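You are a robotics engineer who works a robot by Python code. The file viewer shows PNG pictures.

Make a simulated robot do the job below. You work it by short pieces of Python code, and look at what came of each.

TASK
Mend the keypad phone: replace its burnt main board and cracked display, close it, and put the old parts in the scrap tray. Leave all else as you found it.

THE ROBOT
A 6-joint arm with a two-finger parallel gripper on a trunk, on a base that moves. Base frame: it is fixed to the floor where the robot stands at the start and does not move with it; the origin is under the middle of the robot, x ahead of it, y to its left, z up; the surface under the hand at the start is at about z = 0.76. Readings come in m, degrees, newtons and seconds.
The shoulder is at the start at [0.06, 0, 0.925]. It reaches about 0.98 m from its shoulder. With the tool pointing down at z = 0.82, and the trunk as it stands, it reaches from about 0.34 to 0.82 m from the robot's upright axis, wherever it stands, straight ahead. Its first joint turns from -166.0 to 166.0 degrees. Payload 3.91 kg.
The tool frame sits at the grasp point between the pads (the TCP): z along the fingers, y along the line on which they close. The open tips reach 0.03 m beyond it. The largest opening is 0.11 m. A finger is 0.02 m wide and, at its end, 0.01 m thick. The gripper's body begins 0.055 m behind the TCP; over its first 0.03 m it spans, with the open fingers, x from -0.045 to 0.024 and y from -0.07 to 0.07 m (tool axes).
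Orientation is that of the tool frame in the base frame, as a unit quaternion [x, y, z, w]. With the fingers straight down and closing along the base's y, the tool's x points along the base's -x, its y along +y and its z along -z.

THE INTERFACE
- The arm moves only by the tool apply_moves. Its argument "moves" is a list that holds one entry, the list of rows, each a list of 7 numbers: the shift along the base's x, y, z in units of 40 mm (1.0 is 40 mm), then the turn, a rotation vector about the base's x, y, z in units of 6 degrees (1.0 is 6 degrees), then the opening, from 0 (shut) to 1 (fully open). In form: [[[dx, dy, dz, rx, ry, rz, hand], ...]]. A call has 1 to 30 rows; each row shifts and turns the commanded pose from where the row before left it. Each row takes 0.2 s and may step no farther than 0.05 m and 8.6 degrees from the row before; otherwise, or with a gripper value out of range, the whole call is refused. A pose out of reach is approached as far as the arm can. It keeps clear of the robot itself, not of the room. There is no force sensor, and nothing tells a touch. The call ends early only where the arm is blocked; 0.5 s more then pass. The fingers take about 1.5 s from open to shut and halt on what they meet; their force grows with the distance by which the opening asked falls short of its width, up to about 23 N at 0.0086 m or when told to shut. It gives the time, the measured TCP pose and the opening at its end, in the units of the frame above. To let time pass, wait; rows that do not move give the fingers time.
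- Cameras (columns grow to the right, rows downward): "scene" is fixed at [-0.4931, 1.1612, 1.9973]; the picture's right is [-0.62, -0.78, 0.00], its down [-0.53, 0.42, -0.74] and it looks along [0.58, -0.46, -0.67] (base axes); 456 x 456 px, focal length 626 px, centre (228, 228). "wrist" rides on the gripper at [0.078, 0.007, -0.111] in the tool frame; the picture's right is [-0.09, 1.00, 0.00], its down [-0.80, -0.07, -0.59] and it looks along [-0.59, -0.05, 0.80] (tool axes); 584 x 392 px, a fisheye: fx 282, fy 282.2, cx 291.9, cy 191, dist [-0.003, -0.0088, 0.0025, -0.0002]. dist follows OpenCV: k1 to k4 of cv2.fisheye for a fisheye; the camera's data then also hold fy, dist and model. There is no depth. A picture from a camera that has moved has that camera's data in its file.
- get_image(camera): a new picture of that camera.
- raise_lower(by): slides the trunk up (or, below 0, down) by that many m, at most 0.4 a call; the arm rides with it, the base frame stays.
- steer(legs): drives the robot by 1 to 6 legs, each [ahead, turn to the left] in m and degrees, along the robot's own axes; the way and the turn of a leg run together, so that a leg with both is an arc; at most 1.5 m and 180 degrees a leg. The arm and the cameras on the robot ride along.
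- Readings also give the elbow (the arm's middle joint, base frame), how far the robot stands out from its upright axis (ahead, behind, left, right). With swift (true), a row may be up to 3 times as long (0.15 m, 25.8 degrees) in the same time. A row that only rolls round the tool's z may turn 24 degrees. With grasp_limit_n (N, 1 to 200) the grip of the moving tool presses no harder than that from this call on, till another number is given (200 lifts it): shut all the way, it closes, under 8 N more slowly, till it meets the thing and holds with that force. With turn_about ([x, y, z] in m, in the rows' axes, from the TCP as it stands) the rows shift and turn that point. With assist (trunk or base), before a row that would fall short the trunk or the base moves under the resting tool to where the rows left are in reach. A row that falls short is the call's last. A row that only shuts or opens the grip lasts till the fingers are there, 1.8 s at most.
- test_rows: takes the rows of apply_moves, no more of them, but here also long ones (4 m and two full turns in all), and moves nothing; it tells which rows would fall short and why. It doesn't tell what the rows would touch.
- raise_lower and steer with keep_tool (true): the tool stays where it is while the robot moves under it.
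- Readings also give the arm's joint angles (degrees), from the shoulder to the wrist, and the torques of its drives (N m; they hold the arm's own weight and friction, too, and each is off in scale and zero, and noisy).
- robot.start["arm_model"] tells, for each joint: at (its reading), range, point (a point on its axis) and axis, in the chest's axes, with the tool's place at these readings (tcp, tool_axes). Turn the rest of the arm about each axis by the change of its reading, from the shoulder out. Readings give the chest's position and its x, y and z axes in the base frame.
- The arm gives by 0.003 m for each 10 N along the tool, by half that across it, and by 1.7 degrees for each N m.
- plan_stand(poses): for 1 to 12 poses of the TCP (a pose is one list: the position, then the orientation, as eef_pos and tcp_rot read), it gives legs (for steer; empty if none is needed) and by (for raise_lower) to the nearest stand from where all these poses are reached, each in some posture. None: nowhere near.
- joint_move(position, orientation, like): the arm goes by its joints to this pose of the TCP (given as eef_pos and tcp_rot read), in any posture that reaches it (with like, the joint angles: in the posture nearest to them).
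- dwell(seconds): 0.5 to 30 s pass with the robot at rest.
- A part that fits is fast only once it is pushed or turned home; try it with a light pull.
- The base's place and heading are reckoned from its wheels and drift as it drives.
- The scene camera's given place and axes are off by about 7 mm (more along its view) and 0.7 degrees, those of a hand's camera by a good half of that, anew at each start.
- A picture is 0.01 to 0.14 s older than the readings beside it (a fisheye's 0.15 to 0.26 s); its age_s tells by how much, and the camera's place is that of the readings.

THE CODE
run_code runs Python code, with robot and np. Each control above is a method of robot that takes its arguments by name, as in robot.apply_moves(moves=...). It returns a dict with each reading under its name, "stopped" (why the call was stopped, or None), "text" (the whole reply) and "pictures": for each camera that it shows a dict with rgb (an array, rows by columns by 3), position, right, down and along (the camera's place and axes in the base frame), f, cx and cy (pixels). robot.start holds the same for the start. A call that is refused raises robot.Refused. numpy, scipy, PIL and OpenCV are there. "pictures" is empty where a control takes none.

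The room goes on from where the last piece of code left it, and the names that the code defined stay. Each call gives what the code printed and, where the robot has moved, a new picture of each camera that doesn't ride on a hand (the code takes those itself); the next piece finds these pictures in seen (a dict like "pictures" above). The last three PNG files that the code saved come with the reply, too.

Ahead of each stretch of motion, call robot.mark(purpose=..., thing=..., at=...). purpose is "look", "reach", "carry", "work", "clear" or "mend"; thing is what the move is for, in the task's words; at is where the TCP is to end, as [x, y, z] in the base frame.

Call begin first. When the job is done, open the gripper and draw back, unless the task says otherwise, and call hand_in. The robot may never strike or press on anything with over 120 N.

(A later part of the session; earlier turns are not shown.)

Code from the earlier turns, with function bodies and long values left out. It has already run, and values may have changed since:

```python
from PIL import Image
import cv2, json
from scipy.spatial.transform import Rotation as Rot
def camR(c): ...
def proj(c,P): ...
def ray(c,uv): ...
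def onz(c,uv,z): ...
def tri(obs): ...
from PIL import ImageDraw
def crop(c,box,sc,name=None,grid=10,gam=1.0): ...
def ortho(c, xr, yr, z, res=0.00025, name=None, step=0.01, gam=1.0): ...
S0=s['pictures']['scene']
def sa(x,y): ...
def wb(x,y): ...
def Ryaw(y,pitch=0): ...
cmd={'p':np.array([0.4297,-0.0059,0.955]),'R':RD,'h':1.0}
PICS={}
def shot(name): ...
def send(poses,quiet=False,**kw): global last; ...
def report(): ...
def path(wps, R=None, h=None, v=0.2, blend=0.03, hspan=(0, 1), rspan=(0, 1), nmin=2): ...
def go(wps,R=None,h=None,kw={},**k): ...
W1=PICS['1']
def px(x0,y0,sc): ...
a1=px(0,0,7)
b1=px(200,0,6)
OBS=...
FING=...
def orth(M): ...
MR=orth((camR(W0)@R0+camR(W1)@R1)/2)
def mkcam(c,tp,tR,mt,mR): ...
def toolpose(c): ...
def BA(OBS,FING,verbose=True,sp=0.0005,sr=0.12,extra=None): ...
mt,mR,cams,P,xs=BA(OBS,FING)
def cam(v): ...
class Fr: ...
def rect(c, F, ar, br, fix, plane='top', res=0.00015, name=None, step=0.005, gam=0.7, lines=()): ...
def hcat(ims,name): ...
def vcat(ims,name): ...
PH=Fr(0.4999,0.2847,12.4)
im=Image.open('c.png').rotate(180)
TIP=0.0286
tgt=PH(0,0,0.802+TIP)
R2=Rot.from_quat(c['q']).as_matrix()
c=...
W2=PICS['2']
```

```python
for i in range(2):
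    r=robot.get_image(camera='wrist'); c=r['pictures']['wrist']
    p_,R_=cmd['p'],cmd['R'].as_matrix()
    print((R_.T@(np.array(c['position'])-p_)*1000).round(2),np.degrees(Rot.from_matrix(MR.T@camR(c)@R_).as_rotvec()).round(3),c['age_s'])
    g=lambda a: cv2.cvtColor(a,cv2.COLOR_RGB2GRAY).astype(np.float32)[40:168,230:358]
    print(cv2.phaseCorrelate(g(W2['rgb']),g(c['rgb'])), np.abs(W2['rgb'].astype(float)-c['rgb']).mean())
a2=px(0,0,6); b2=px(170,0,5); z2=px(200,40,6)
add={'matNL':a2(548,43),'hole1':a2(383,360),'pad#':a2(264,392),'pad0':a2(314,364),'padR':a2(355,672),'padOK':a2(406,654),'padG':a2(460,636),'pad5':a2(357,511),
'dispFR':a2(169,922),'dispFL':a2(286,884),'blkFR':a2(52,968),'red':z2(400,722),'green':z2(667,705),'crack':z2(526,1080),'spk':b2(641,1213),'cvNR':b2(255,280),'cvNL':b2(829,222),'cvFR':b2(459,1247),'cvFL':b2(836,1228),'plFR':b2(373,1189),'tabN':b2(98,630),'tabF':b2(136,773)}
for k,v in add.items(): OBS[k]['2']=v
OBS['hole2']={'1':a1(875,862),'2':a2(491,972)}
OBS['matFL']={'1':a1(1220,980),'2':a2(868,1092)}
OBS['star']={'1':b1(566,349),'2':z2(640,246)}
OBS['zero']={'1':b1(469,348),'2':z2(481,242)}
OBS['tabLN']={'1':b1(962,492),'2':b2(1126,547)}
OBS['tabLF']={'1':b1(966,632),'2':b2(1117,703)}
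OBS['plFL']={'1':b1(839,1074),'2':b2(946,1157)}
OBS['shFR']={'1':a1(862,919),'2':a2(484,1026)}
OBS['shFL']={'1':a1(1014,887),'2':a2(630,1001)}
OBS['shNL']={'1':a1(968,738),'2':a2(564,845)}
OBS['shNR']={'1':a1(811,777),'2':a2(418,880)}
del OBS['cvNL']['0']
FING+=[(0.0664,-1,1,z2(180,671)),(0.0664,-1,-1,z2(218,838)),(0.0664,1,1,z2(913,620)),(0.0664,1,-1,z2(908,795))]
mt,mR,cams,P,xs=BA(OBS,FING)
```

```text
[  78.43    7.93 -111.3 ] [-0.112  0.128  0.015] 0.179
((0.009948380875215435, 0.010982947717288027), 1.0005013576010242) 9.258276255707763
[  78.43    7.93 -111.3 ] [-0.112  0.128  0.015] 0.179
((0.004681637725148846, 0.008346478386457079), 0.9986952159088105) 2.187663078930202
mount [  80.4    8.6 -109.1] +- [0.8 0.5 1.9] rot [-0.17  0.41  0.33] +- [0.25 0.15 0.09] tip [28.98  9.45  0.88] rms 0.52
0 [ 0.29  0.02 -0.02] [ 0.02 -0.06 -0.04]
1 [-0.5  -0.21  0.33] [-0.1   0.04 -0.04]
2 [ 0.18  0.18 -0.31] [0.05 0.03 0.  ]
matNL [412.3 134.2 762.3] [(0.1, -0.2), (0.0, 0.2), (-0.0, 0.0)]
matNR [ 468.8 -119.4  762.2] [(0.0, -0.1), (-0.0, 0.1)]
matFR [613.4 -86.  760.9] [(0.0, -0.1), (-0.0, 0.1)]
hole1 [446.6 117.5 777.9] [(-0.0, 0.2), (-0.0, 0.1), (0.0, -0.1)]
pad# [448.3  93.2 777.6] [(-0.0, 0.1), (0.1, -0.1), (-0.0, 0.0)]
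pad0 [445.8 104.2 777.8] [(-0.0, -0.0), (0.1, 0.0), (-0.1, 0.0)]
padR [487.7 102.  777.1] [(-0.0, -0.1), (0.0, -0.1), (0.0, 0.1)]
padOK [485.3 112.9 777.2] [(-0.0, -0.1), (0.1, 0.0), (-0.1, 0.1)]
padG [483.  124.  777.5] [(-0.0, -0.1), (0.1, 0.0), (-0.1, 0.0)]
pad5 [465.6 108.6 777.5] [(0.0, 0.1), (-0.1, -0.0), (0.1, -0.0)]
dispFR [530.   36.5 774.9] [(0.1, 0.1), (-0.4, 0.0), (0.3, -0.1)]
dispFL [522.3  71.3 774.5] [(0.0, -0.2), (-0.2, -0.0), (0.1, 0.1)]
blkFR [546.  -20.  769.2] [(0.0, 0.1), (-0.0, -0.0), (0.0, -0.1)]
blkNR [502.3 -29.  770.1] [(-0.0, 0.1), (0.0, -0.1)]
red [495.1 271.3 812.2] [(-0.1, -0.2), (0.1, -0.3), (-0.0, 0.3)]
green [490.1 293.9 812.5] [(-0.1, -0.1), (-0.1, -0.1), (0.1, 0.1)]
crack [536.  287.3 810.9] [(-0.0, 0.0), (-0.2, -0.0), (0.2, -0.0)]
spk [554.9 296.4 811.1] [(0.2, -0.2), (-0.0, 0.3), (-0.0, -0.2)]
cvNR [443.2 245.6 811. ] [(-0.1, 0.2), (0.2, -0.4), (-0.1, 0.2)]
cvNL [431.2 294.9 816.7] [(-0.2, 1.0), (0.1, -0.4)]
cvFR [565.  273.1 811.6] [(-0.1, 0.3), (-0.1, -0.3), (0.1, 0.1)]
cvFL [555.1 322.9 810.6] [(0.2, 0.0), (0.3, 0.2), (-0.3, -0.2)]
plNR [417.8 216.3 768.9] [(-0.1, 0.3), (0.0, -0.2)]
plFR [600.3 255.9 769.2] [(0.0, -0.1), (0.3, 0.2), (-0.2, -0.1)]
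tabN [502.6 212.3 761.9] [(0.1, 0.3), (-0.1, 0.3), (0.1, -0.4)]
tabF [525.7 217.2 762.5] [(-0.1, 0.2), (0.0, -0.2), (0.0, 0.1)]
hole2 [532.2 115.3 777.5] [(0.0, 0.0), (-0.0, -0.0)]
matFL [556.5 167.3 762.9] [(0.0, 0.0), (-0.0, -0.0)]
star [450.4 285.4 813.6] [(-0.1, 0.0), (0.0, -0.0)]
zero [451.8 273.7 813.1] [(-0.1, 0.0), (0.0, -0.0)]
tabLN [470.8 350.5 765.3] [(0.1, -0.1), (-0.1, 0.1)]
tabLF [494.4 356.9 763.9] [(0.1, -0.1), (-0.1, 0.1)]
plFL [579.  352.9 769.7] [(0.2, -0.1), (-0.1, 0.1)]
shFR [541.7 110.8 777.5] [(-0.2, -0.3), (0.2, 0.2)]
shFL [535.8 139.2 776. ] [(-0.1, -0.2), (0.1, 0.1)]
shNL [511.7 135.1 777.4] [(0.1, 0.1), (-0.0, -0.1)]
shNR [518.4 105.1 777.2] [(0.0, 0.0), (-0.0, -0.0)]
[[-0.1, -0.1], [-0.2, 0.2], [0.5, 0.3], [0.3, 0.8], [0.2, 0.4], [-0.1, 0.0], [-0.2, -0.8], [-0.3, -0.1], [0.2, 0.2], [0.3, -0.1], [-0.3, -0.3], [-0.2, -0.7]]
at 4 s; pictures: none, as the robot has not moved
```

```python
TIP=0.029
PH=Fr(0.4986,0.2841,12.4)
g=cmd['p']+PH.R@np.array([-0.001,-0.0005,0.0012])
robot.mark(purpose='reach',thing='front cover of the phone',at=g.tolist())
send([(g,cmd['R'],0.55),(g,cmd['R'],0.0)])
G_cover=g.copy(); shot('3')
up=g+np.array([0,0,0.025])
robot.mark(purpose='work',thing='pull the front cover off',at=up.tolist())
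go([up],v=0.025)
c=shot('4')
hcat([crop(PICS[v],(190,20,400,260),3,gam=0.7,grid=20) for v in '34'],'a.png')
```

```text
t 5.4 pos [0.4998, 0.2838, 0.8323] err mm [ 0.8 -0.2  0.5] rot err [-0.09 -0.24  0.12] w 0.0515 tq [-0.3, -19.37, -0.05, -7.77, 0.02, -0.02, -0.03] stopped None
t 7.1 pos [0.4993, 0.2829, 0.8586] err mm [ 0.3 -1.1  1.8] rot err [-0.09 -0.24  0.12] w 0.0515 tq [-0.73, -19.8, -0.2, -8.29, -0.02, 0.17, 0.03] stopped None
at 7 s; pictures: scene, a.png
```

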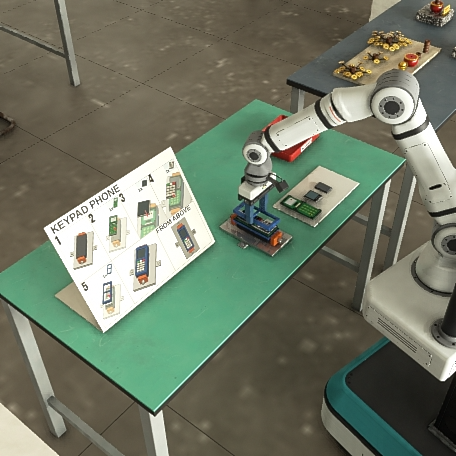

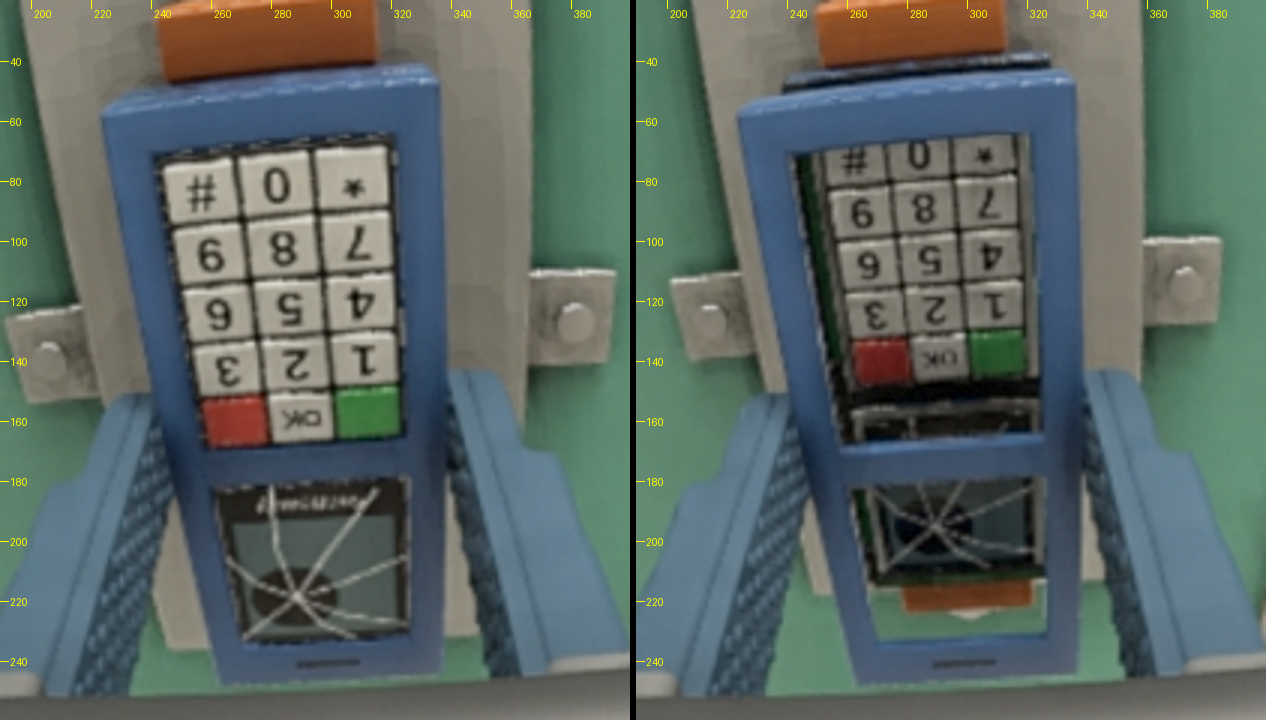

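```python
S=seen['scene']
hcat([crop(S0,(215,190,295,260),8,gam=0.7),crop(S,(215,190,295,260),8,gam=0.7)],'a.png')
print(cmd['p'],G_cover)
```

```text
[0.4990307  0.28399693 0.8568    ] [0.4990307  0.28399693 0.8318    ]
at 7 s; pictures: a.png
```

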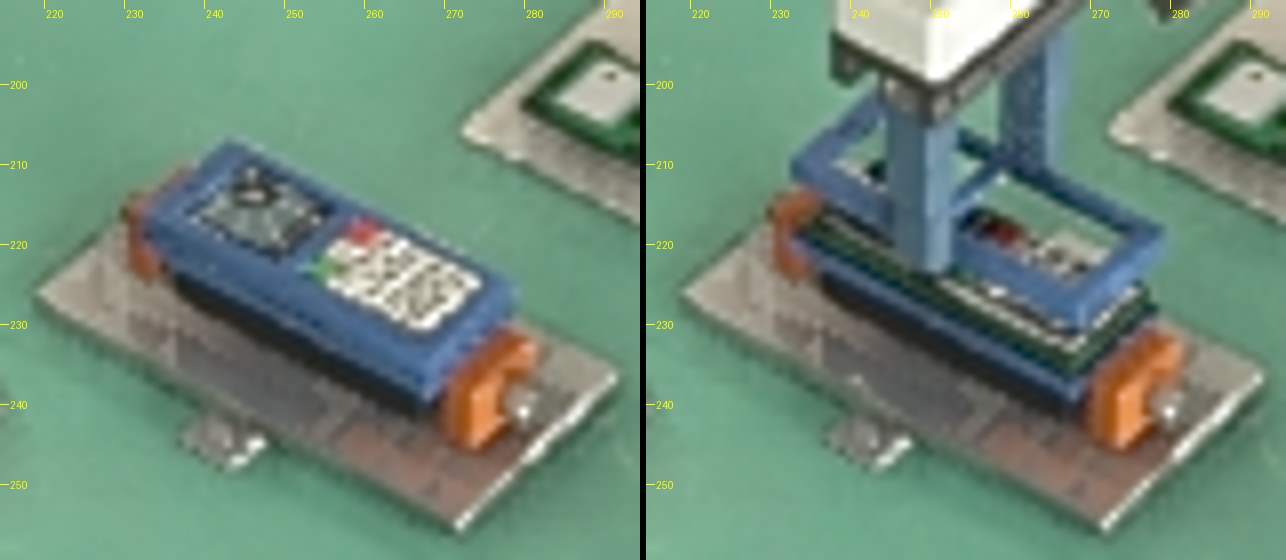

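```python
PK_cover=PH(-0.02,0.122,0.7925)
robot.mark(purpose='carry',thing='front cover, set aside on the table',at=PK_cover.tolist())
go([PH(0,0,0.868),PH(-0.02,0.122,0.868),PH(-0.02,0.122,0.803)],v=0.16,blend=0.04) if False else None
ps=path([PH(-0.002,0.01,0.866),PH(-0.02,0.122,0.866),PH(-0.02,0.122,0.800)],v=0.16,blend=0.04)
ps+=[(PH(-0.02,0.122,z),cmd['R'],0.0) for z in (0.796,0.7935,0.7925)]
send(ps)
c=shot('5')
crop(c,(0,0,584,392),2,'w.png',grid=50)
hcat([crop(PICS[v],(190,20,400,260),3,gam=0.7,grid=20) for v in '45'],'a.png')
```

```text
t 9.7 pos [0.4533, 0.3985, 0.7937] err mm [ 0.4 -0.5  1.2] rot err [0.1  0.13 0.12] w 0.0515 tq [-0.18, -20.82, -0.16, -7.73, -0.11, -0.03, 0.01] stopped None
at 10 s; pictures: scene, w.png, a.png
```

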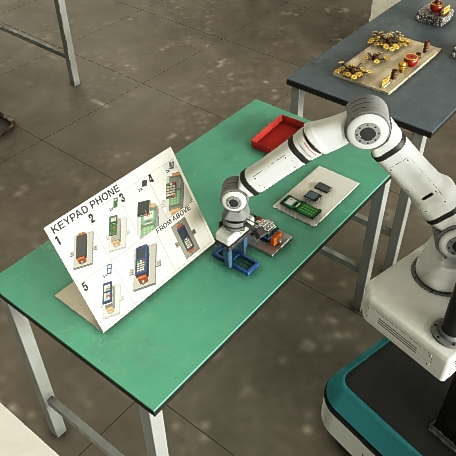

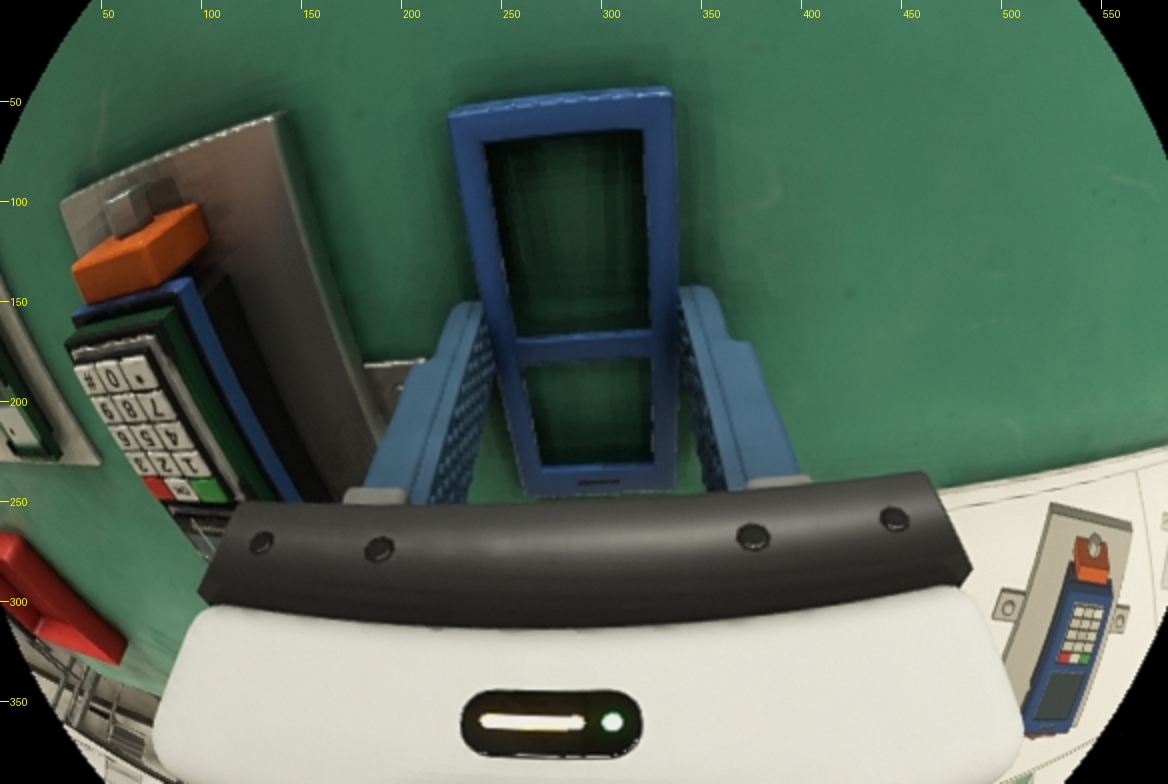

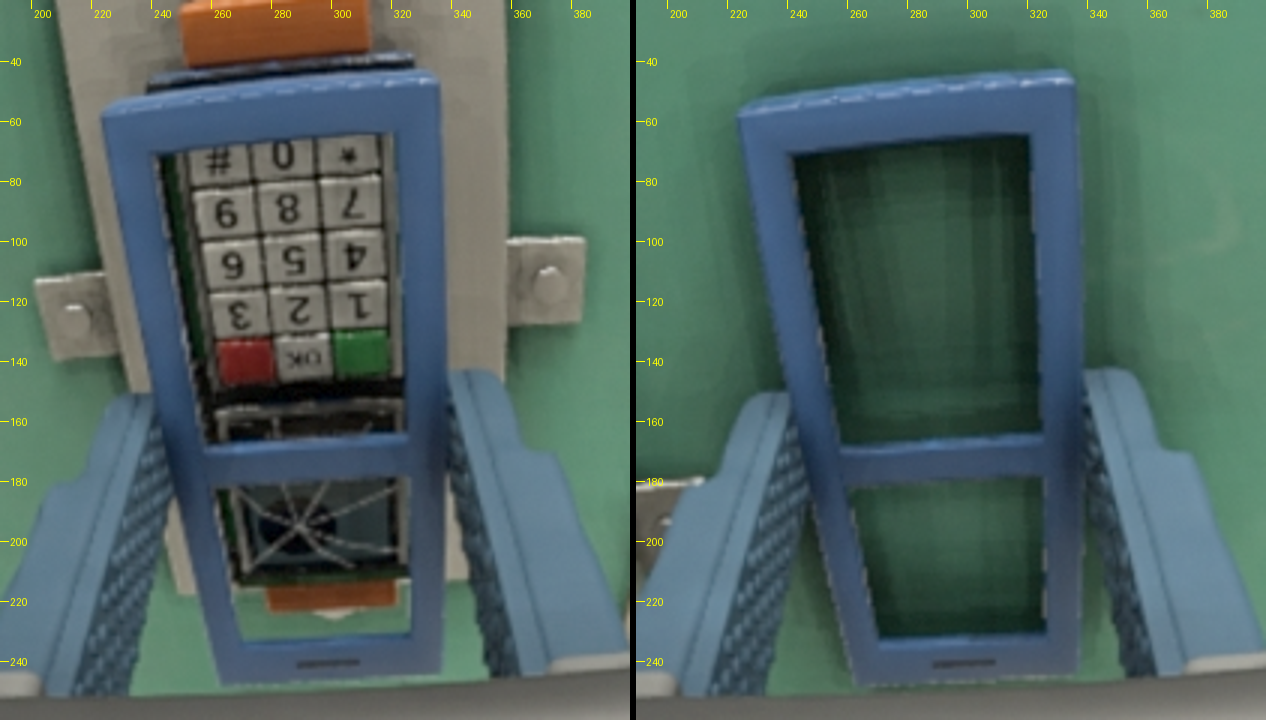

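```python
def sweep(vs,F,ur,vr,zs,res=0.0005,hp=6):
    out=[]
    for z in zs:
        ims=[]
        for v in vs:
            im,_,_=rect(cam(v),F,ur,vr,z,res=res,name=False)
            g=im.astype(np.float32)[...,0]; g=cv2.GaussianBlur(g,(0,0),1.2)-cv2.GaussianBlur(g,(0,0),hp); ims.append(g/np.linalg.norm(g))
        r=cv2.matchTemplate(ims[0],ims[1][6:-6,6:-6],cv2.TM_CCOEFF_NORMED); ij=np.unravel_index(r.argmax(),r.shape)
        out.append((round(z,4),round(float(r[6,6]),2),round(float(r.max()),2),(int(ij[0]-6),int(ij[1]-6))))
    return out
hcat([rect(cam(v),PH,(-0.12,0.06),(0.15,0.28),0.760,res=0.0003,step=0.02,gam=1) for v in '245'],'a.png')
for o in sweep('25',PH,(-0.085,-0.03),(0.165,0.20),np.arange(0.754,0.767,0.001)): print(o)
crop(PICS['5'],(20,80,170,290),6,'b.png',gam=0.6)
```

```text
(np.float64(0.754), 0.12, 0.38, (5, -6))
(np.float64(0.755), 0.11, 0.54, (5, -6))
(np.float64(0.756), 0.11, 0.7, (5, -6))
(np.float64(0.757), 0.13, 0.81, (5, -6))
(np.float64(0.758), 0.19, 0.84, (4, -6))
(np.float64(0.759), 0.26, 0.85, (4, -5))
(np.float64(0.76), 0.39, 0.84, (4, -4))
(np.float64(0.761), 0.52, 0.84, (3, -2))
(np.float64(0.762), 0.63, 0.85, (3, -1))
(np.float64(0.763), 0.67, 0.84, (2, 0))
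(np.float64(0.764), 0.64, 0.84, (2, 1))
(np.float64(0.765), 0.53, 0.83, (2, 3))
(np.float64(0.766), 0.37, 0.84, (1, 4))
(np.float64(0.767), 0.17, 0.83, (1, 5))
at 10 s; pictures: a.png, b.png
```

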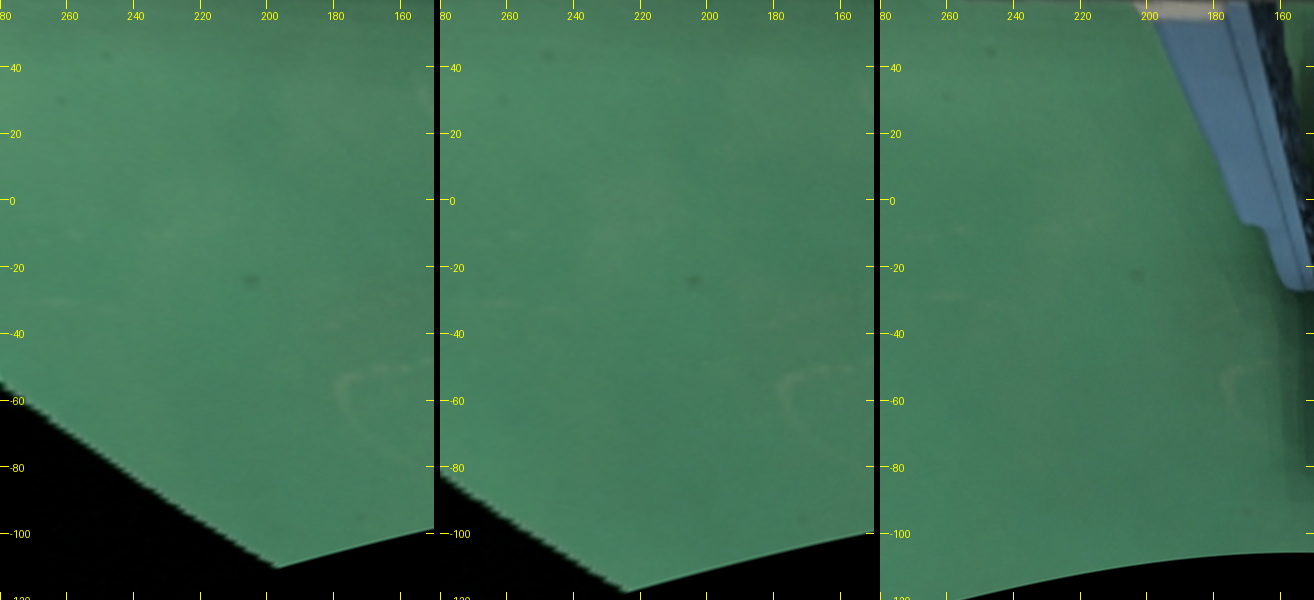

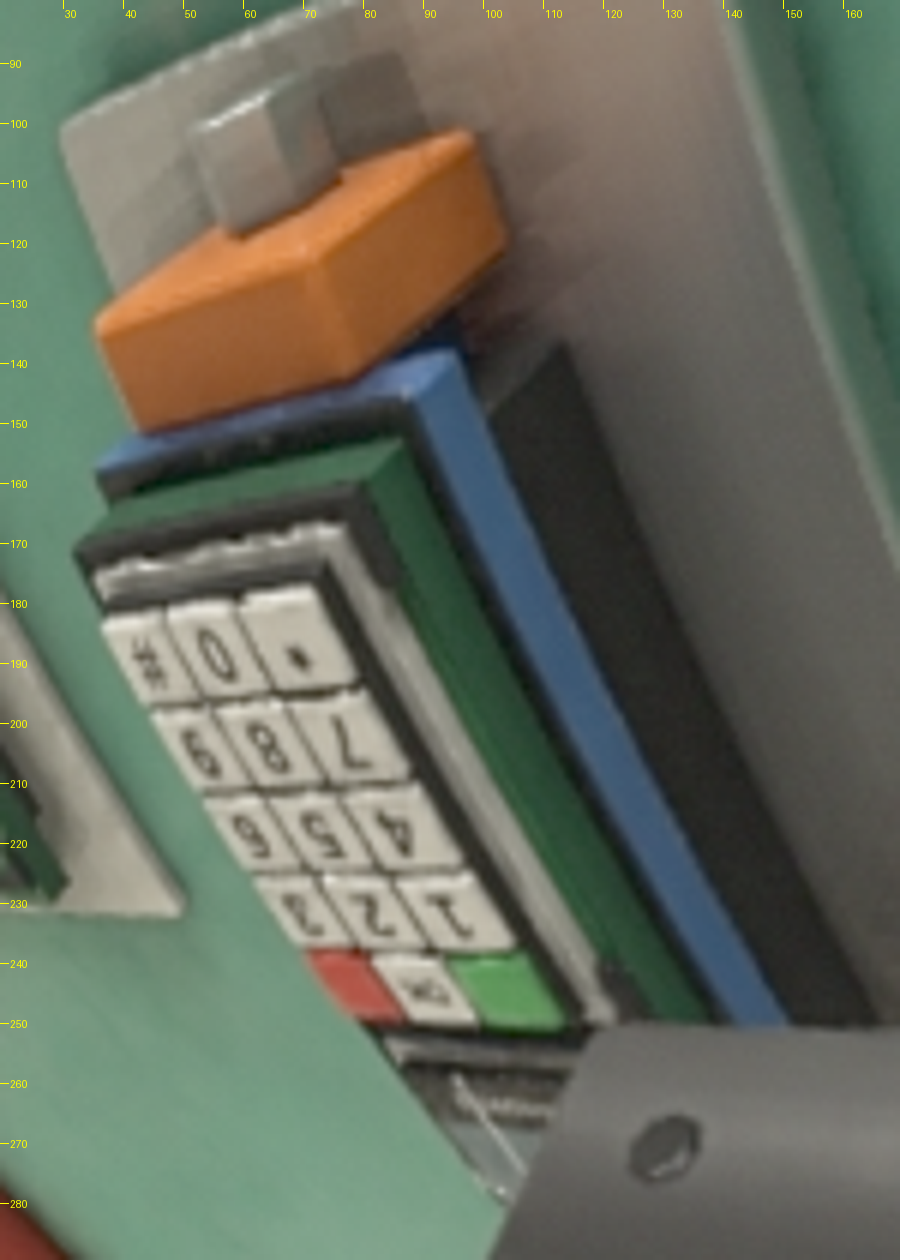

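```python
robot.mark(purpose='clear',thing='front cover',at=PH(-0.02,0.122,0.83).tolist())
send([(cmd['p'],cmd['R'],0.6)],quiet=True); shot('5b')
tgt=PH(-0.026,0,0.862)
robot.mark(purpose='reach',thing='keypad',at=tgt.tolist())
go([PH(-0.02,0.122,0.868),PH(-0.026,0.01,0.868),tgt],h=0.55,v=0.18,blend=0.04,hspan=(0.4,1))
c=shot('6')
crop(c,(0,0,584,392),2,'w.png',grid=50)
crop(c,(210,30,380,250),6,'a.png',gam=0.6)
hcat([crop(PICS[v],(190,20,400,260),3,gam=0.7,grid=20) for v in ('5','5b')],'b.png')
```

```text
t 12.4 pos [0.4728, 0.2785, 0.8617] err mm [-0.4 -0.  -0.3] rot err [-0.11 -0.01  0.12] w 0.0611 tq [-0.26, -17.32, -0.17, -8.21, -0.12, 0.12, 0.03] stopped None
at 12 s; pictures: scene, w.png, a.png, b.png
```

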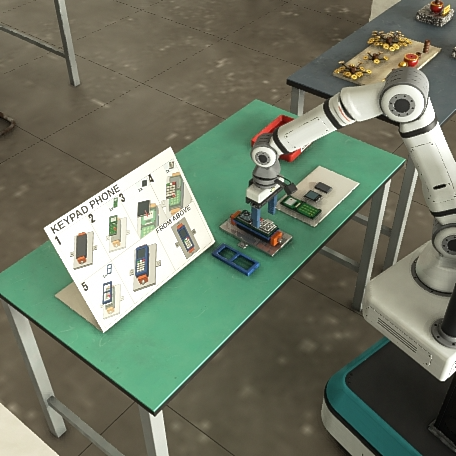

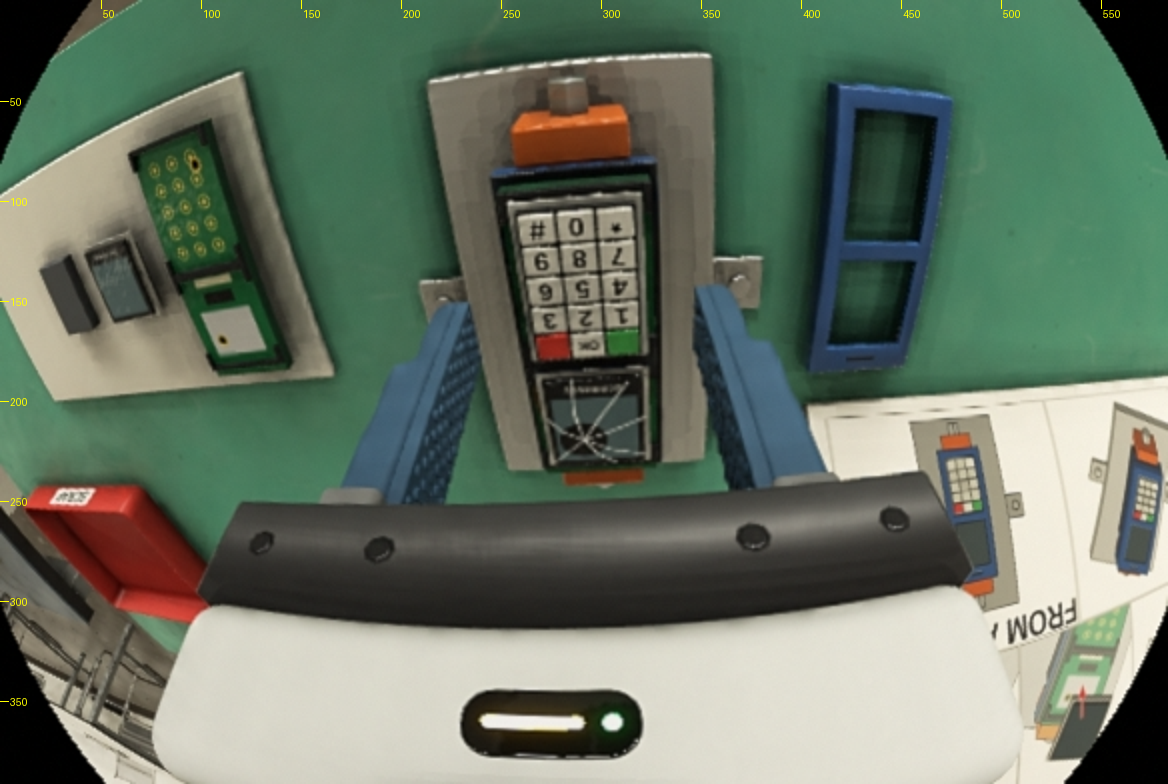

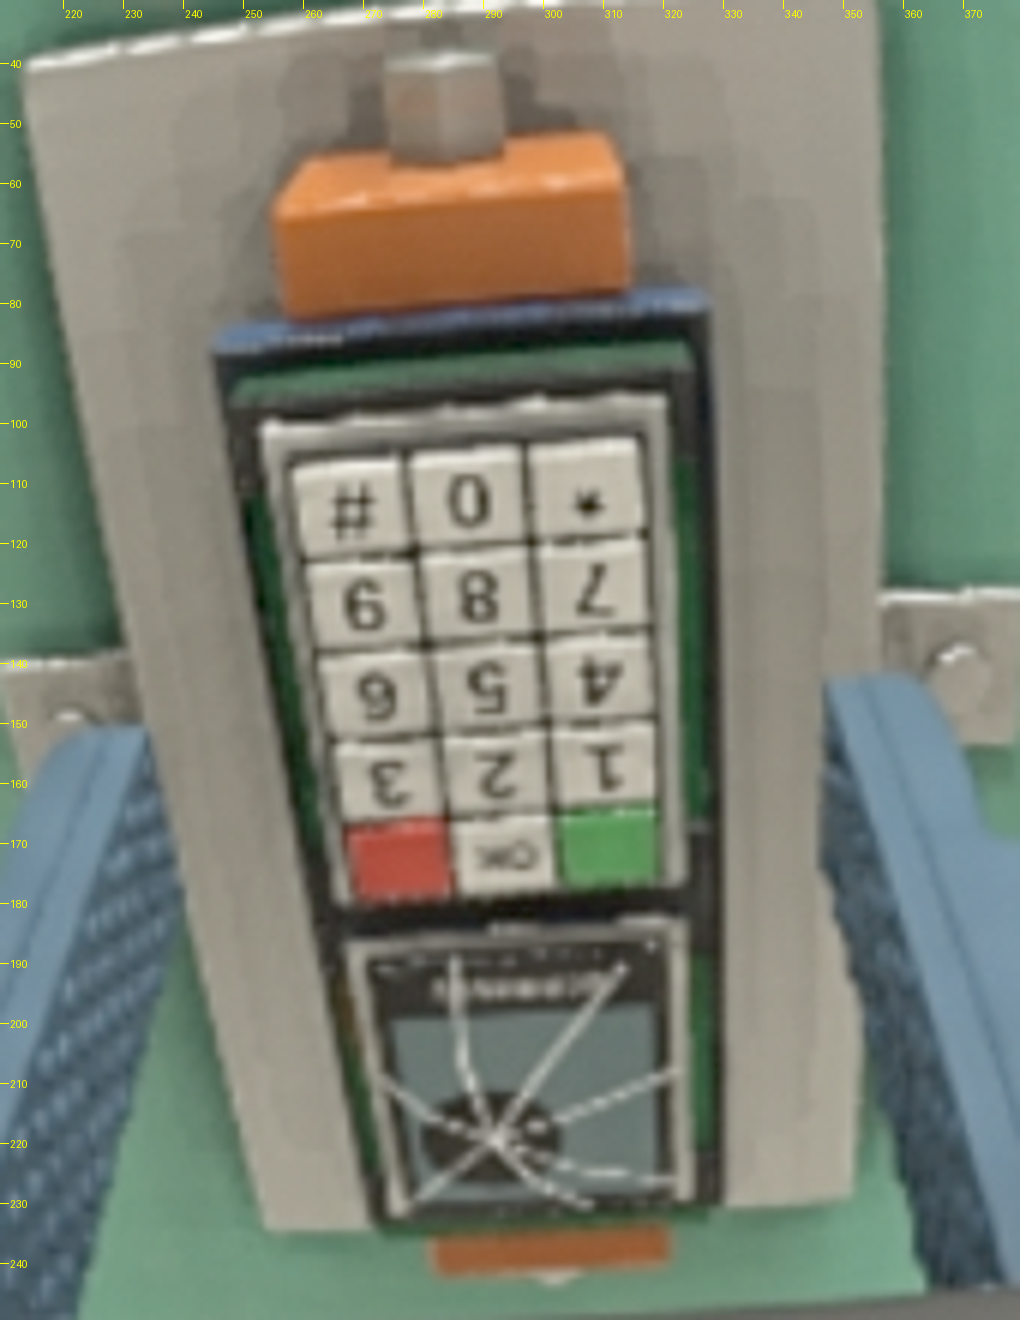

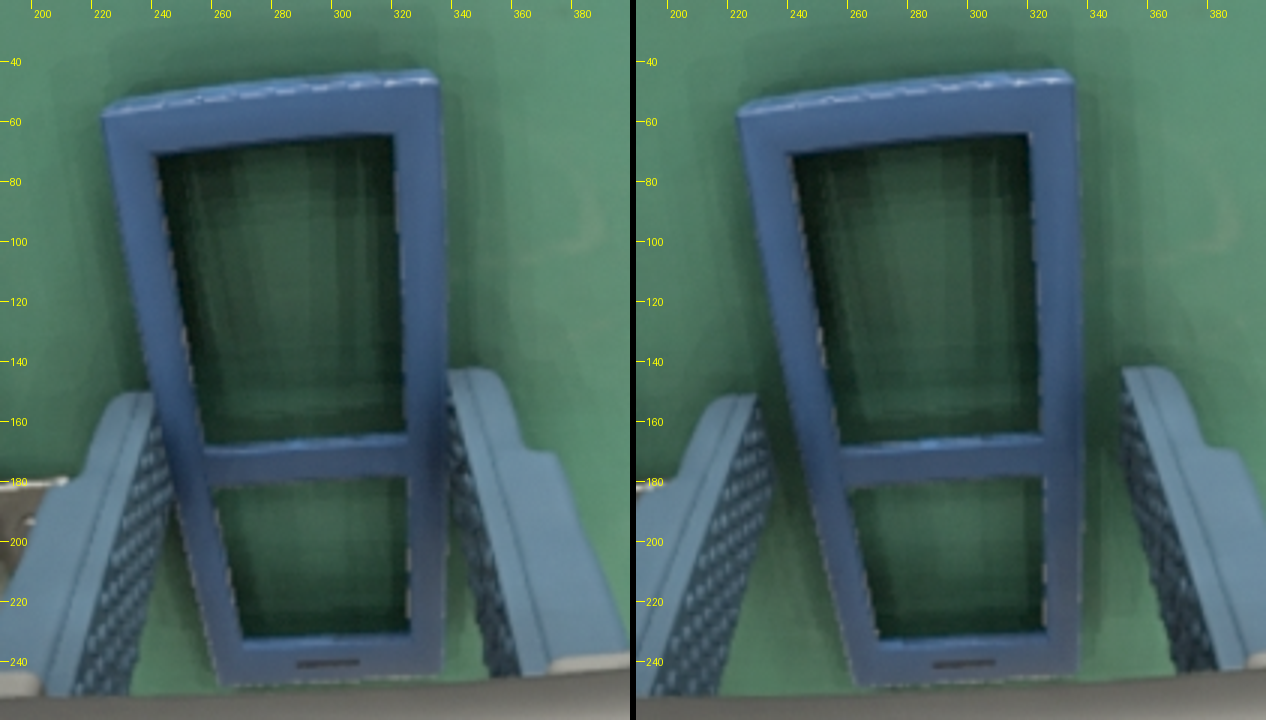

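```python
for v,c in PICS.items():
    p_,R_=c['cmd']; R_=R_.as_matrix()
    Rc=Rot.from_matrix(camR(c).T@MR).as_matrix() # tool rot from camera
    pc=np.array(c['position'])-Rc@np.array([0.0793,0.0077,-0.1122])
    print(v,'cam',((pc-p_)*1000).round(2),np.degrees(Rot.from_matrix(Rc@R_.T).as_rotvec()).round(2),'read',((c['tcp']-p_)*1000).round(2),np.degrees((Rot.from_quat(c['q'])*c['cmd'][1].inv()).as_rotvec()).round(2))
def patch(c,Pt,half,res,F=None):
    R_=PH.R if F is None else F.R
    a=np.arange(half,-half-1e-9,-res); A,B=np.meshgrid(a,a,indexing='ij')
    Pw=Pt+np.stack([A,B,0*A],-1)@R_.T
    uv=proj(c,Pw).astype(np.float32)
    return cv2.remap(c['rgb'],uv[...,0],uv[...,1],cv2.INTER_CUBIC).astype(np.float32)
def match(Pt,ref,v,half=0.005,search=0.003,res=0.0002,cr=None):
    T=patch(cam(ref) if cr is None else cr,Pt,half,res); I=patch(cam(v),Pt,half+search,res)
    T=cv2.GaussianBlur(T,(0,0),1.5);I=cv2.GaussianBlur(I,(0,0),1.5)
    r=cv2.matchTemplate(I,T,cv2.TM_CCOEFF_NORMED); i,j=np.unravel_index(r.argmax(),r.shape)
    if min(i,j)==0 or i==r.shape[0]-1 or j==r.shape[1]-1: return None,0
    di=0.5*(r[i-1,j]-r[i+1,j])/(r[i-1,j]-2*r[i,j]+r[i+1,j]); dj=0.5*(r[i,j-1]-r[i,j+1])/(r[i,j-1]-2*r[i,j]+r[i,j+1])
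    n=(r.shape[0]-1)/2
    Q=Pt+PH.R@np.array([-(i+di-n)*res,-(j+dj-n)*res,0])
    return tuple(proj(cam(v),Q)),float(r.max())
def addfeat(name,Pt,ref,views,thr=0.8,**k):
    o={ref:tuple(proj(cam(ref),Pt))}
    for v in views:
        if v==ref: continue
        uv,sc=match(Pt,ref,v,**k)
        if uv is not None and sc>thr: o[v]=uv
    if len(o)>1: O2[name]=o
O2={}
for i in range(5):
    for j in range(3):
        addfeat(f'k{i}{j}',PH(-0.0045-0.0105*i,0.0115*(j-1),0.8125),'2','12356'+('4' if 0<i<4 else '')+('0' if i in (0,) else ''),half=0.004)
addfeat('crack',P['crack'],'2','012346',half=0.006)
NB=Fr(*P['pad5'][:2],12.4)
for i in range(5):
    for j in range(3):
        addfeat(f'p{i}{j}',NB(0.0202-0.0101*i,0.0113*(j-1),0.7775),'1','012346',half=0.0045)
for k in ('hole2','shFR','shFL','shNL','shNR'): addfeat(k,np.r_[P[k][:2],0.7775],'1','12346',half=0.004)
for k in ('matNL','matFL','matFR','matNR'): addfeat(k,np.r_[P[k][:2],0.762],'1','012346',half=0.006)
for k in ('plFR','plFL'): addfeat(k,np.r_[P[k][:2],0.7693],'2','123456' if k=='plFL' else '012346',half=0.004)
for k in ('tabLN','tabLF','tabN','tabF'): addfeat(k,np.r_[P[k][:2],0.7635],'2','12346',half=0.004)
addfeat('scr',PH(-0.055,0.175,0.761),'5','123456',half=0.008,thr=0.6)
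addfeat('spot',PH(-0.0235,0.204,0.761),'5','123456',half=0.005,thr=0.6)
print({k:''.join(o) for k,o in O2.items()})
def toolpose(c):
    Rc=Rot.from_matrix(camR(c).T@MR); pc=np.array(c['position'])-Rc.as_matrix()@np.array([0.0793,0.0077,-0.1122])
    Rm=Rot.concatenate([Rc,Rot.from_quat(c['q']),c['cmd'][1]]).mean()
    return (pc+c['tcp']+c['cmd'][0])/3,Rm.as_matrix()
for k in ('dispFR','dispFL','blkFR','cvNR','cvFR','cvFL','spk','plNR'): O2[k]=OBS[k]
z6=px(210,30,6); 
FING+=[(0.0611,-1,1,z6(147,727)),(0.0611,1,1,z6(824,680)),(0.0611,-1,-1,z6(184,893)),(0.0611,1,-1,z6(820,853))]
mt,mR,cams,P2,xs=BA(O2,FING,sp=0.0005,sr=0.1)
```

```text
0 cam [ 0.19 -0.65  0.23] [-0.03  0.05  0.01] read [0. 0. 0.] [-0.11  0.11  0.  ]
1 cam [-1.53  1.07  0.05] [-0.07 -0.19 -0.1 ] read [-0.4  0.7  0.1] [ 0.02 -0.23 -0.1 ]
2 cam [ 1.09  0.27 -0.71] [-0.08 -0.15  0.02] read [ 0.6  0.2 -0.6] [ 0.02 -0.23  0.  ]
3 cam [ 0.6  -1.47 -0.1 ] [-0.12 -0.01  0.03] read [ 0.77 -0.2   0.5 ] [-0.09 -0.24  0.12]
4 cam [-0.16  0.18  0.31] [-0.12 -0.1   0.15] read [ 0.27 -1.1   1.8 ] [-0.09 -0.24  0.12]
5 cam [-0.8  -1.1  -0.73] [ 0.08  0.18 -0.08] read [ 0.43 -0.46  1.2 ] [0.1  0.13 0.12]
5b cam [-0.62 -1.04 -1.08] [ 0.06  0.14 -0.08] read [ 0.63 -0.36  0.9 ] [0.11 0.01 0.  ]
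6 cam [-1.49 -0.19 -1.99] [-0.06  0.13  0.17] read [-0.41 -0.02 -0.3 ] [-0.11 -0.01  0.12]
{'k00': '213560', 'k01': '213560', 'k02': '213560', 'k10': '213564', 'k11': '213564', 'k12': '213564', 'k20': '213564', 'k21': '21364', 'k22': '213564', 'k30': '213564', 'k31': '213564', 'k32': '213564', 'k40': '21356', 'k41': '21356', 'k42': '21356', 'crack': '21346', 'p00': '10236', 'p01': '10236', 'p02': '10236', 'p10': '10236', 'p11': '10236', 'p12': '10236', 'p20': '10236', 'p21': '10236', 'p22': '10236', 'p30': '10236', 'p31': '10236', 'p32': '10236', 'p40': '10236', 'p41': '10236', 'p42': '10236', 'hole2': '1236', 'shFR': '1236', 'shFL': '1236', 'shNL': '1236', 'shNR': '1236', 'matNL': '10236', 'matFL': '1236', 'matFR': '1023', 'matNR': '10', 'plFR': '201346', 'plFL': '216', 'tabLN': '21346', 'tabLF': '21346', 'tabN': '21346', 'tabF': '2134', 'scr': '512346', 'spot': '512346'}
mount [  81.    9. -109.] +- [0.7 0.4 1.9] rot [0.04 0.52 0.37] +- [0.2  0.12 0.07] tip [28.96  9.48  0.96] rms 0.38
0 [ 0.06 -0.03 -0.03] [-0.01 -0.01 -0.01]
1 [-0.43 -0.2   0.82] [-0.12  0.02 -0.04]
2 [ 0.24 -0.06 -0.37] [-0.03  0.02  0.03]
3 [0.03 0.45 0.3 ] [ 0.01 -0.01  0.01]
4 [ 0.09  0.17 -0.55] [ 0.02 -0.01  0.  ]
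5 [-0.59 -0.46  0.05] [ 0.02 -0.01 -0.06]
6 [ 0.57  0.13 -0.11] [ 0.08 -0.01 -0.01]
k00 [496.7 271.7 812.7] [(0.1, 0.1), (0.3, 0.1), (-0.5, 0.1), (-0.1, -0.2), (0.3, -0.3), (0.0, 0.2)]
k01 [494.  282.8 813. ] [(0.0, 0.0), (0.0, 0.0), (0.1, -0.0), (0.1, 0.1), (-0.2, -0.1), (0.1, -0.1)]
k02 [491.8 294.1 812.5] [(-0.1, 0.2), (-0.2, 0.1), (0.3, 0.2), (-0.2, -0.2), (0.2, -0.3), (-0.2, 0.1)]
k10 [486.2 269.4 813. ] [(0.1, 0.0), (-0.1, -0.0), (-0.0, -0.0), (0.0, 0.1), (-0.1, -0.0), (-0.0, -0.1)]
k11 [483.6 280.6 813.1] [(-0.0, -0.0), (-0.0, -0.0), (-0.1, -0.0), (0.1, 0.1), (-0.1, 0.0), (0.1, -0.0)]
k12 [481.2 291.8 813.1] [(0.1, 0.0), (-0.1, 0.0), (0.1, -0.0), (0.0, 0.0), (-0.1, -0.0), (-0.2, -0.1)]
k20 [475.8 267.2 813.2] [(0.1, -0.0), (-0.1, 0.1), (0.1, -0.0), (0.0, 0.1), (-0.1, -0.0), (-0.0, -0.0)]
k21 [473.3 278.4 813.3] [(0.1, 0.0), (-0.0, 0.0), (0.0, -0.0), (0.1, 0.0), (-0.1, -0.0)]
k22 [470.8 289.5 813.2] [(-0.0, -0.1), (-0.0, -0.0), (0.0, 0.0), (0.0, 0.0), (-0.0, -0.0), (0.1, 0.1)]
k30 [465.6 264.9 813.2] [(-0.0, 0.0), (-0.0, 0.1), (-0.0, -0.1), (-0.0, -0.1), (0.0, 0.1), (0.1, -0.0)]
k31 [463.1 276.1 813.2] [(-0.0, -0.0), (-0.0, 0.1), (0.0, 0.0), (-0.0, -0.0), (0.0, 0.0), (0.0, -0.0)]
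k32 [460.6 287.3 813.3] [(0.0, -0.1), (0.0, 0.1), (-0.0, -0.1), (-0.0, -0.0), (0.0, 0.0), (-0.0, 0.1)]
k40 [455.3 262.7 813.3] [(0.0, -0.0), (-0.1, 0.0), (0.1, 0.0), (-0.0, -0.0), (-0.1, 0.1)]
k41 [452.9 273.9 813.3] [(0.0, -0.0), (0.0, -0.1), (-0.0, 0.0), (0.0, -0.0), (-0.0, 0.1)]
k42 [450.4 285.  813.3] [(-0.1, -0.0), (-0.0, 0.1), (-0.0, -0.0), (-0.0, -0.1), (0.1, 0.1)]
crack [535.7 287.  811.5] [(0.0, -0.0), (-0.1, 0.1), (0.1, 0.1), (-0.1, -0.1), (-0.0, 0.0)]
p00 [488.  100.9 777.9] [(-0.1, 0.0), (0.0, -0.1), (-0.1, -0.0), (0.2, -0.0), (-0.0, 0.1)]
p01 [485.5 112.1 777.9] [(-0.0, 0.0), (0.0, -0.2), (-0.0, 0.2), (-0.0, 0.0), (0.0, -0.1)]
p02 [483.  123.3 778.1] [(0.0, -0.0), (-0.0, -0.0), (-0.1, 0.0), (0.2, 0.1), (-0.0, -0.1)]
p10 [478.   99.  778.1] [(0.0, -0.0), (-0.1, -0.0), (-0.1, -0.1), (-0.1, -0.1), (0.2, 0.3)]
p11 [475.6 110.1 778.1] [(0.0, 0.1), (-0.0, 0.0), (-0.0, -0.0), (-0.1, -0.0), (0.1, -0.0)]
p12 [473.2 121.1 778.1] [(-0.0, 0.0), (-0.0, 0.0), (-0.1, -0.0), (0.0, 0.0), (0.0, -0.0)]
p20 [468.1  96.7 778. ] [(-0.0, -0.0), (-0.0, 0.2), (-0.0, -0.1), (-0.1, -0.1), (0.2, 0.1)]
p21 [465.7 107.9 778.2] [(-0.1, 0.0), (0.0, -0.2), (-0.0, 0.0), (0.0, 0.0), (0.1, 0.0)]
p22 [463.3 119.1 778.2] [(0.0, 0.0), (0.0, -0.1), (0.0, 0.1), (0.0, 0.0), (-0.1, -0.0)]
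p30 [458.2  94.9 778.3] [(0.1, 0.0), (-0.0, -0.1), (-0.0, 0.0), (-0.0, 0.0), (0.0, 0.0)]
p31 [455.9 105.6 778. ] [(-0.1, 0.1), (0.0, -0.0), (0.0, 0.1), (0.1, 0.0), (-0.1, -0.2)]
p32 [453.4 117.  778.4] [(-0.0, 0.0), (0.0, -0.2), (-0.0, 0.1), (0.0, 0.1), (-0.0, -0.0)]
p40 [448.3  92.8 778.3] [(0.1, -0.1), (-0.0, 0.2), (0.0, 0.1), (0.0, -0.0), (-0.1, -0.1)]
p41 [445.9 104.1 778.6] [(0.1, -0.0), (-0.0, 0.0), (-0.1, 0.0), (-0.0, 0.0), (0.0, -0.1)]
p42 [443.4 114.9 778.5] [(-0.0, 0.0), (0.0, -0.0), (0.0, 0.0), (0.0, 0.0), (-0.0, -0.0)]
hole2 [532.8 113.9 777.3] [(-0.1, -0.0), (-0.0, -0.1), (0.0, 0.1), (0.1, 0.0)]
shFR [542.  109.9 778. ] [(-0.0, -0.0), (0.0, 0.0), (-0.0, 0.1), (-0.0, -0.1)]
shFL [536.4 138.  777.4] [(-0.1, -0.0), (-0.0, -0.1), (0.0, 0.1), (0.1, 0.0)]
shNL [511.9 134.3 778. ] [(-0.0, 0.0), (-0.0, -0.0), (-0.0, 0.0), (0.0, 0.0)]
shNR [518.8 103.8 777.6] [(-0.1, -0.1), (0.1, 0.0), (-0.0, 0.0), (0.1, -0.0)]
matNL [412.5 134.4 763.5] [(0.2, 0.2), (-0.0, -0.1), (0.1, -0.2), (-0.1, -0.0), (-0.2, 0.2)]
matFL [556.2 167.1 763.6] [(0.0, -0.0), (0.0, 0.1), (-0.0, 0.1), (-0.0, -0.2)]
matFR [615.  -89.2 762.2] [(-0.0, 0.1), (0.0, -0.1), (0.0, 0.0), (0.0, -0.1)]
matNR [ 468.8 -119.7  763.7] [(0.0, -0.0), (-0.0, 0.0)]
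plFR [601.5 255.3 768.9] [(-0.0, 0.1), (-0.1, -0.1), (0.2, -0.0), (0.0, 0.1), (-0.1, -0.1), (-0.0, 0.0)]
plFL [579.3 352.8 769.1] [(0.1, -0.1), (0.0, 0.0), (-0.2, 0.1)]
tabLN [470.8 350.2 763.3] [(0.0, -0.1), (0.2, -0.1), (-0.3, -0.0), (0.1, -0.0), (0.1, 0.3)]
tabLF [494.2 356.2 763.8] [(-0.1, -0.0), (0.0, -0.0), (0.2, 0.1), (-0.0, 0.0), (-0.1, -0.1)]
tabN [502.9 211.4 763. ] [(-0.0, -0.3), (0.1, 0.2), (-0.1, -0.5), (0.3, 0.2), (-0.2, 0.5)]
tabF [526.5 216.3 762.8] [(0.1, 0.1), (-0.3, -0.1), (0.0, 0.0), (0.1, 0.0)]
scr [405.8 442.2 761.7] [(-0.1, -0.1), (0.1, 0.0), (-0.1, 0.0), (0.0, -0.0), (-0.1, 0.1), (0.1, 0.1)]
spot [430.1 476.6 762.2] [(0.1, 0.1), (-0.1, -0.2), (-0.1, 0.0), (-0.0, -0.0), (-0.0, -0.0), (0.1, 0.0)]
dispFR [530.   36.  776.1] [(0.1, 0.2), (-0.4, -0.1), (0.3, -0.1)]
dispFL [522.3  70.7 775.5] [(0.0, -0.1), (-0.2, -0.1), (0.1, 0.1)]
blkFR [545.9 -20.4 770.8] [(0.0, 0.2), (-0.0, -0.1), (0.0, -0.1)]
cvNR [443.1 245.2 811. ] [(-0.1, 0.0), (0.2, -0.4), (-0.1, 0.2)]
cvFR [565.3 272.8 811.7] [(-0.2, 0.3), (-0.0, -0.4), (0.1, 0.2)]
cvFL [555.5 322.7 810.5] [(0.2, 0.0), (0.3, 0.1), (-0.3, -0.1)]
spk [555.2 296.2 811.1] [(0.1, -0.2), (0.0, 0.2), (-0.0, -0.1)]
plNR [417.9 215.8 769. ] [(-0.1, 0.2), (0.0, -0.1)]
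[[-0.1, -0.2], [-0.2, 0.1], [0.5, 0.3], [0.3, 0.8], [0.1, 0.4], [-0.1, -0.1], [-0.2, -0.8], [-0.2, -0.0], [0.1, 0.1], [0.2, -0.2], [-0.3, -0.3], [-0.2, -0.7], [0.1, 0.3], [-0.1, -0.1], [0.1, 0.4], [0.0, -0.1]]
at 12 s; pictures: none, as the robot has not moved
```

```python
hcat([rect(cam('6'),PH,(-0.07,0.07),(-0.03,0.03),0.808,res=0.00011,gam=0.55),rect(cam('5'),PH,(-0.07,0.07),(-0.03,0.04),0.808,res=0.00011,gam=0.55)],'a.png')
c5=cam('5'); z5=px(20,80,6); c6=cam('6')
pts={'shell top NL':(z5(406,395),z6(708,308)),'board bot NL':(z5(401,437),z6(686,341)),'board top NL':(z5(364,481),z6(694,366)),'kp base NL':(z5(338,526),z6(665,397)),'kp base NR':(z5(96,573),z6(262,426)),'key NL':(z5(312,590),z6(639,439)),'shell NR':(z5(97,471),z6(214,350)),'board top NR':(z5(74,550),z6(230,402)),'kp FL':(z5(612,1022),z6(686,882))}
for k,(a,b) in pts.items():
    Q,e=tri([(c5,a),(c6,b)]); print(k,(PH.inv(Q)*1000).round(1),e)
vcat([rect(c5,PH,(0.785,0.82),(-0.075,0.02),v,'side',gam=0.55,res=0.0001) for v in (0.0255,0.0225,0.019)],'b.png')
```

```text
shell top NL [-62.8  25.  800.4] [array([-0.02, -0.08]), array([0.01, 0.07])]
board bot NL [-59.4  22.6 800.6] [array([-0.06, -0.2 ]), array([0.03, 0.17])]
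board top NL [-58.7  22.8 806.9] [array([0.05, 0.17]), array([-0.03, -0.14])]
kp base NL [-56.2  19.6 809.1] [array([0.02, 0.07]), array([-0.01, -0.06])]
kp base NR [-56.2 -20.4 808.5] [array([-0.12, -0.36]), array([0.08, 0.35])]
key NL [-52.8  16.7 812.5] [array([-0.13, -0.42]), array([0.08, 0.36])]
shell NR [-62.4 -25.9 799.2] [array([-0.02, -0.06]), array([0.01, 0.06])]
board top NR [-58.8 -23.4 807.8] [array([-0.15, -0.48]), array([0.1 , 0.47])]
kp FL [  1.   19.8 809.5] [array([0.04, 0.12]), array([-0.04, -0.1 ])]
at 12 s; pictures: a.png, b.png
```

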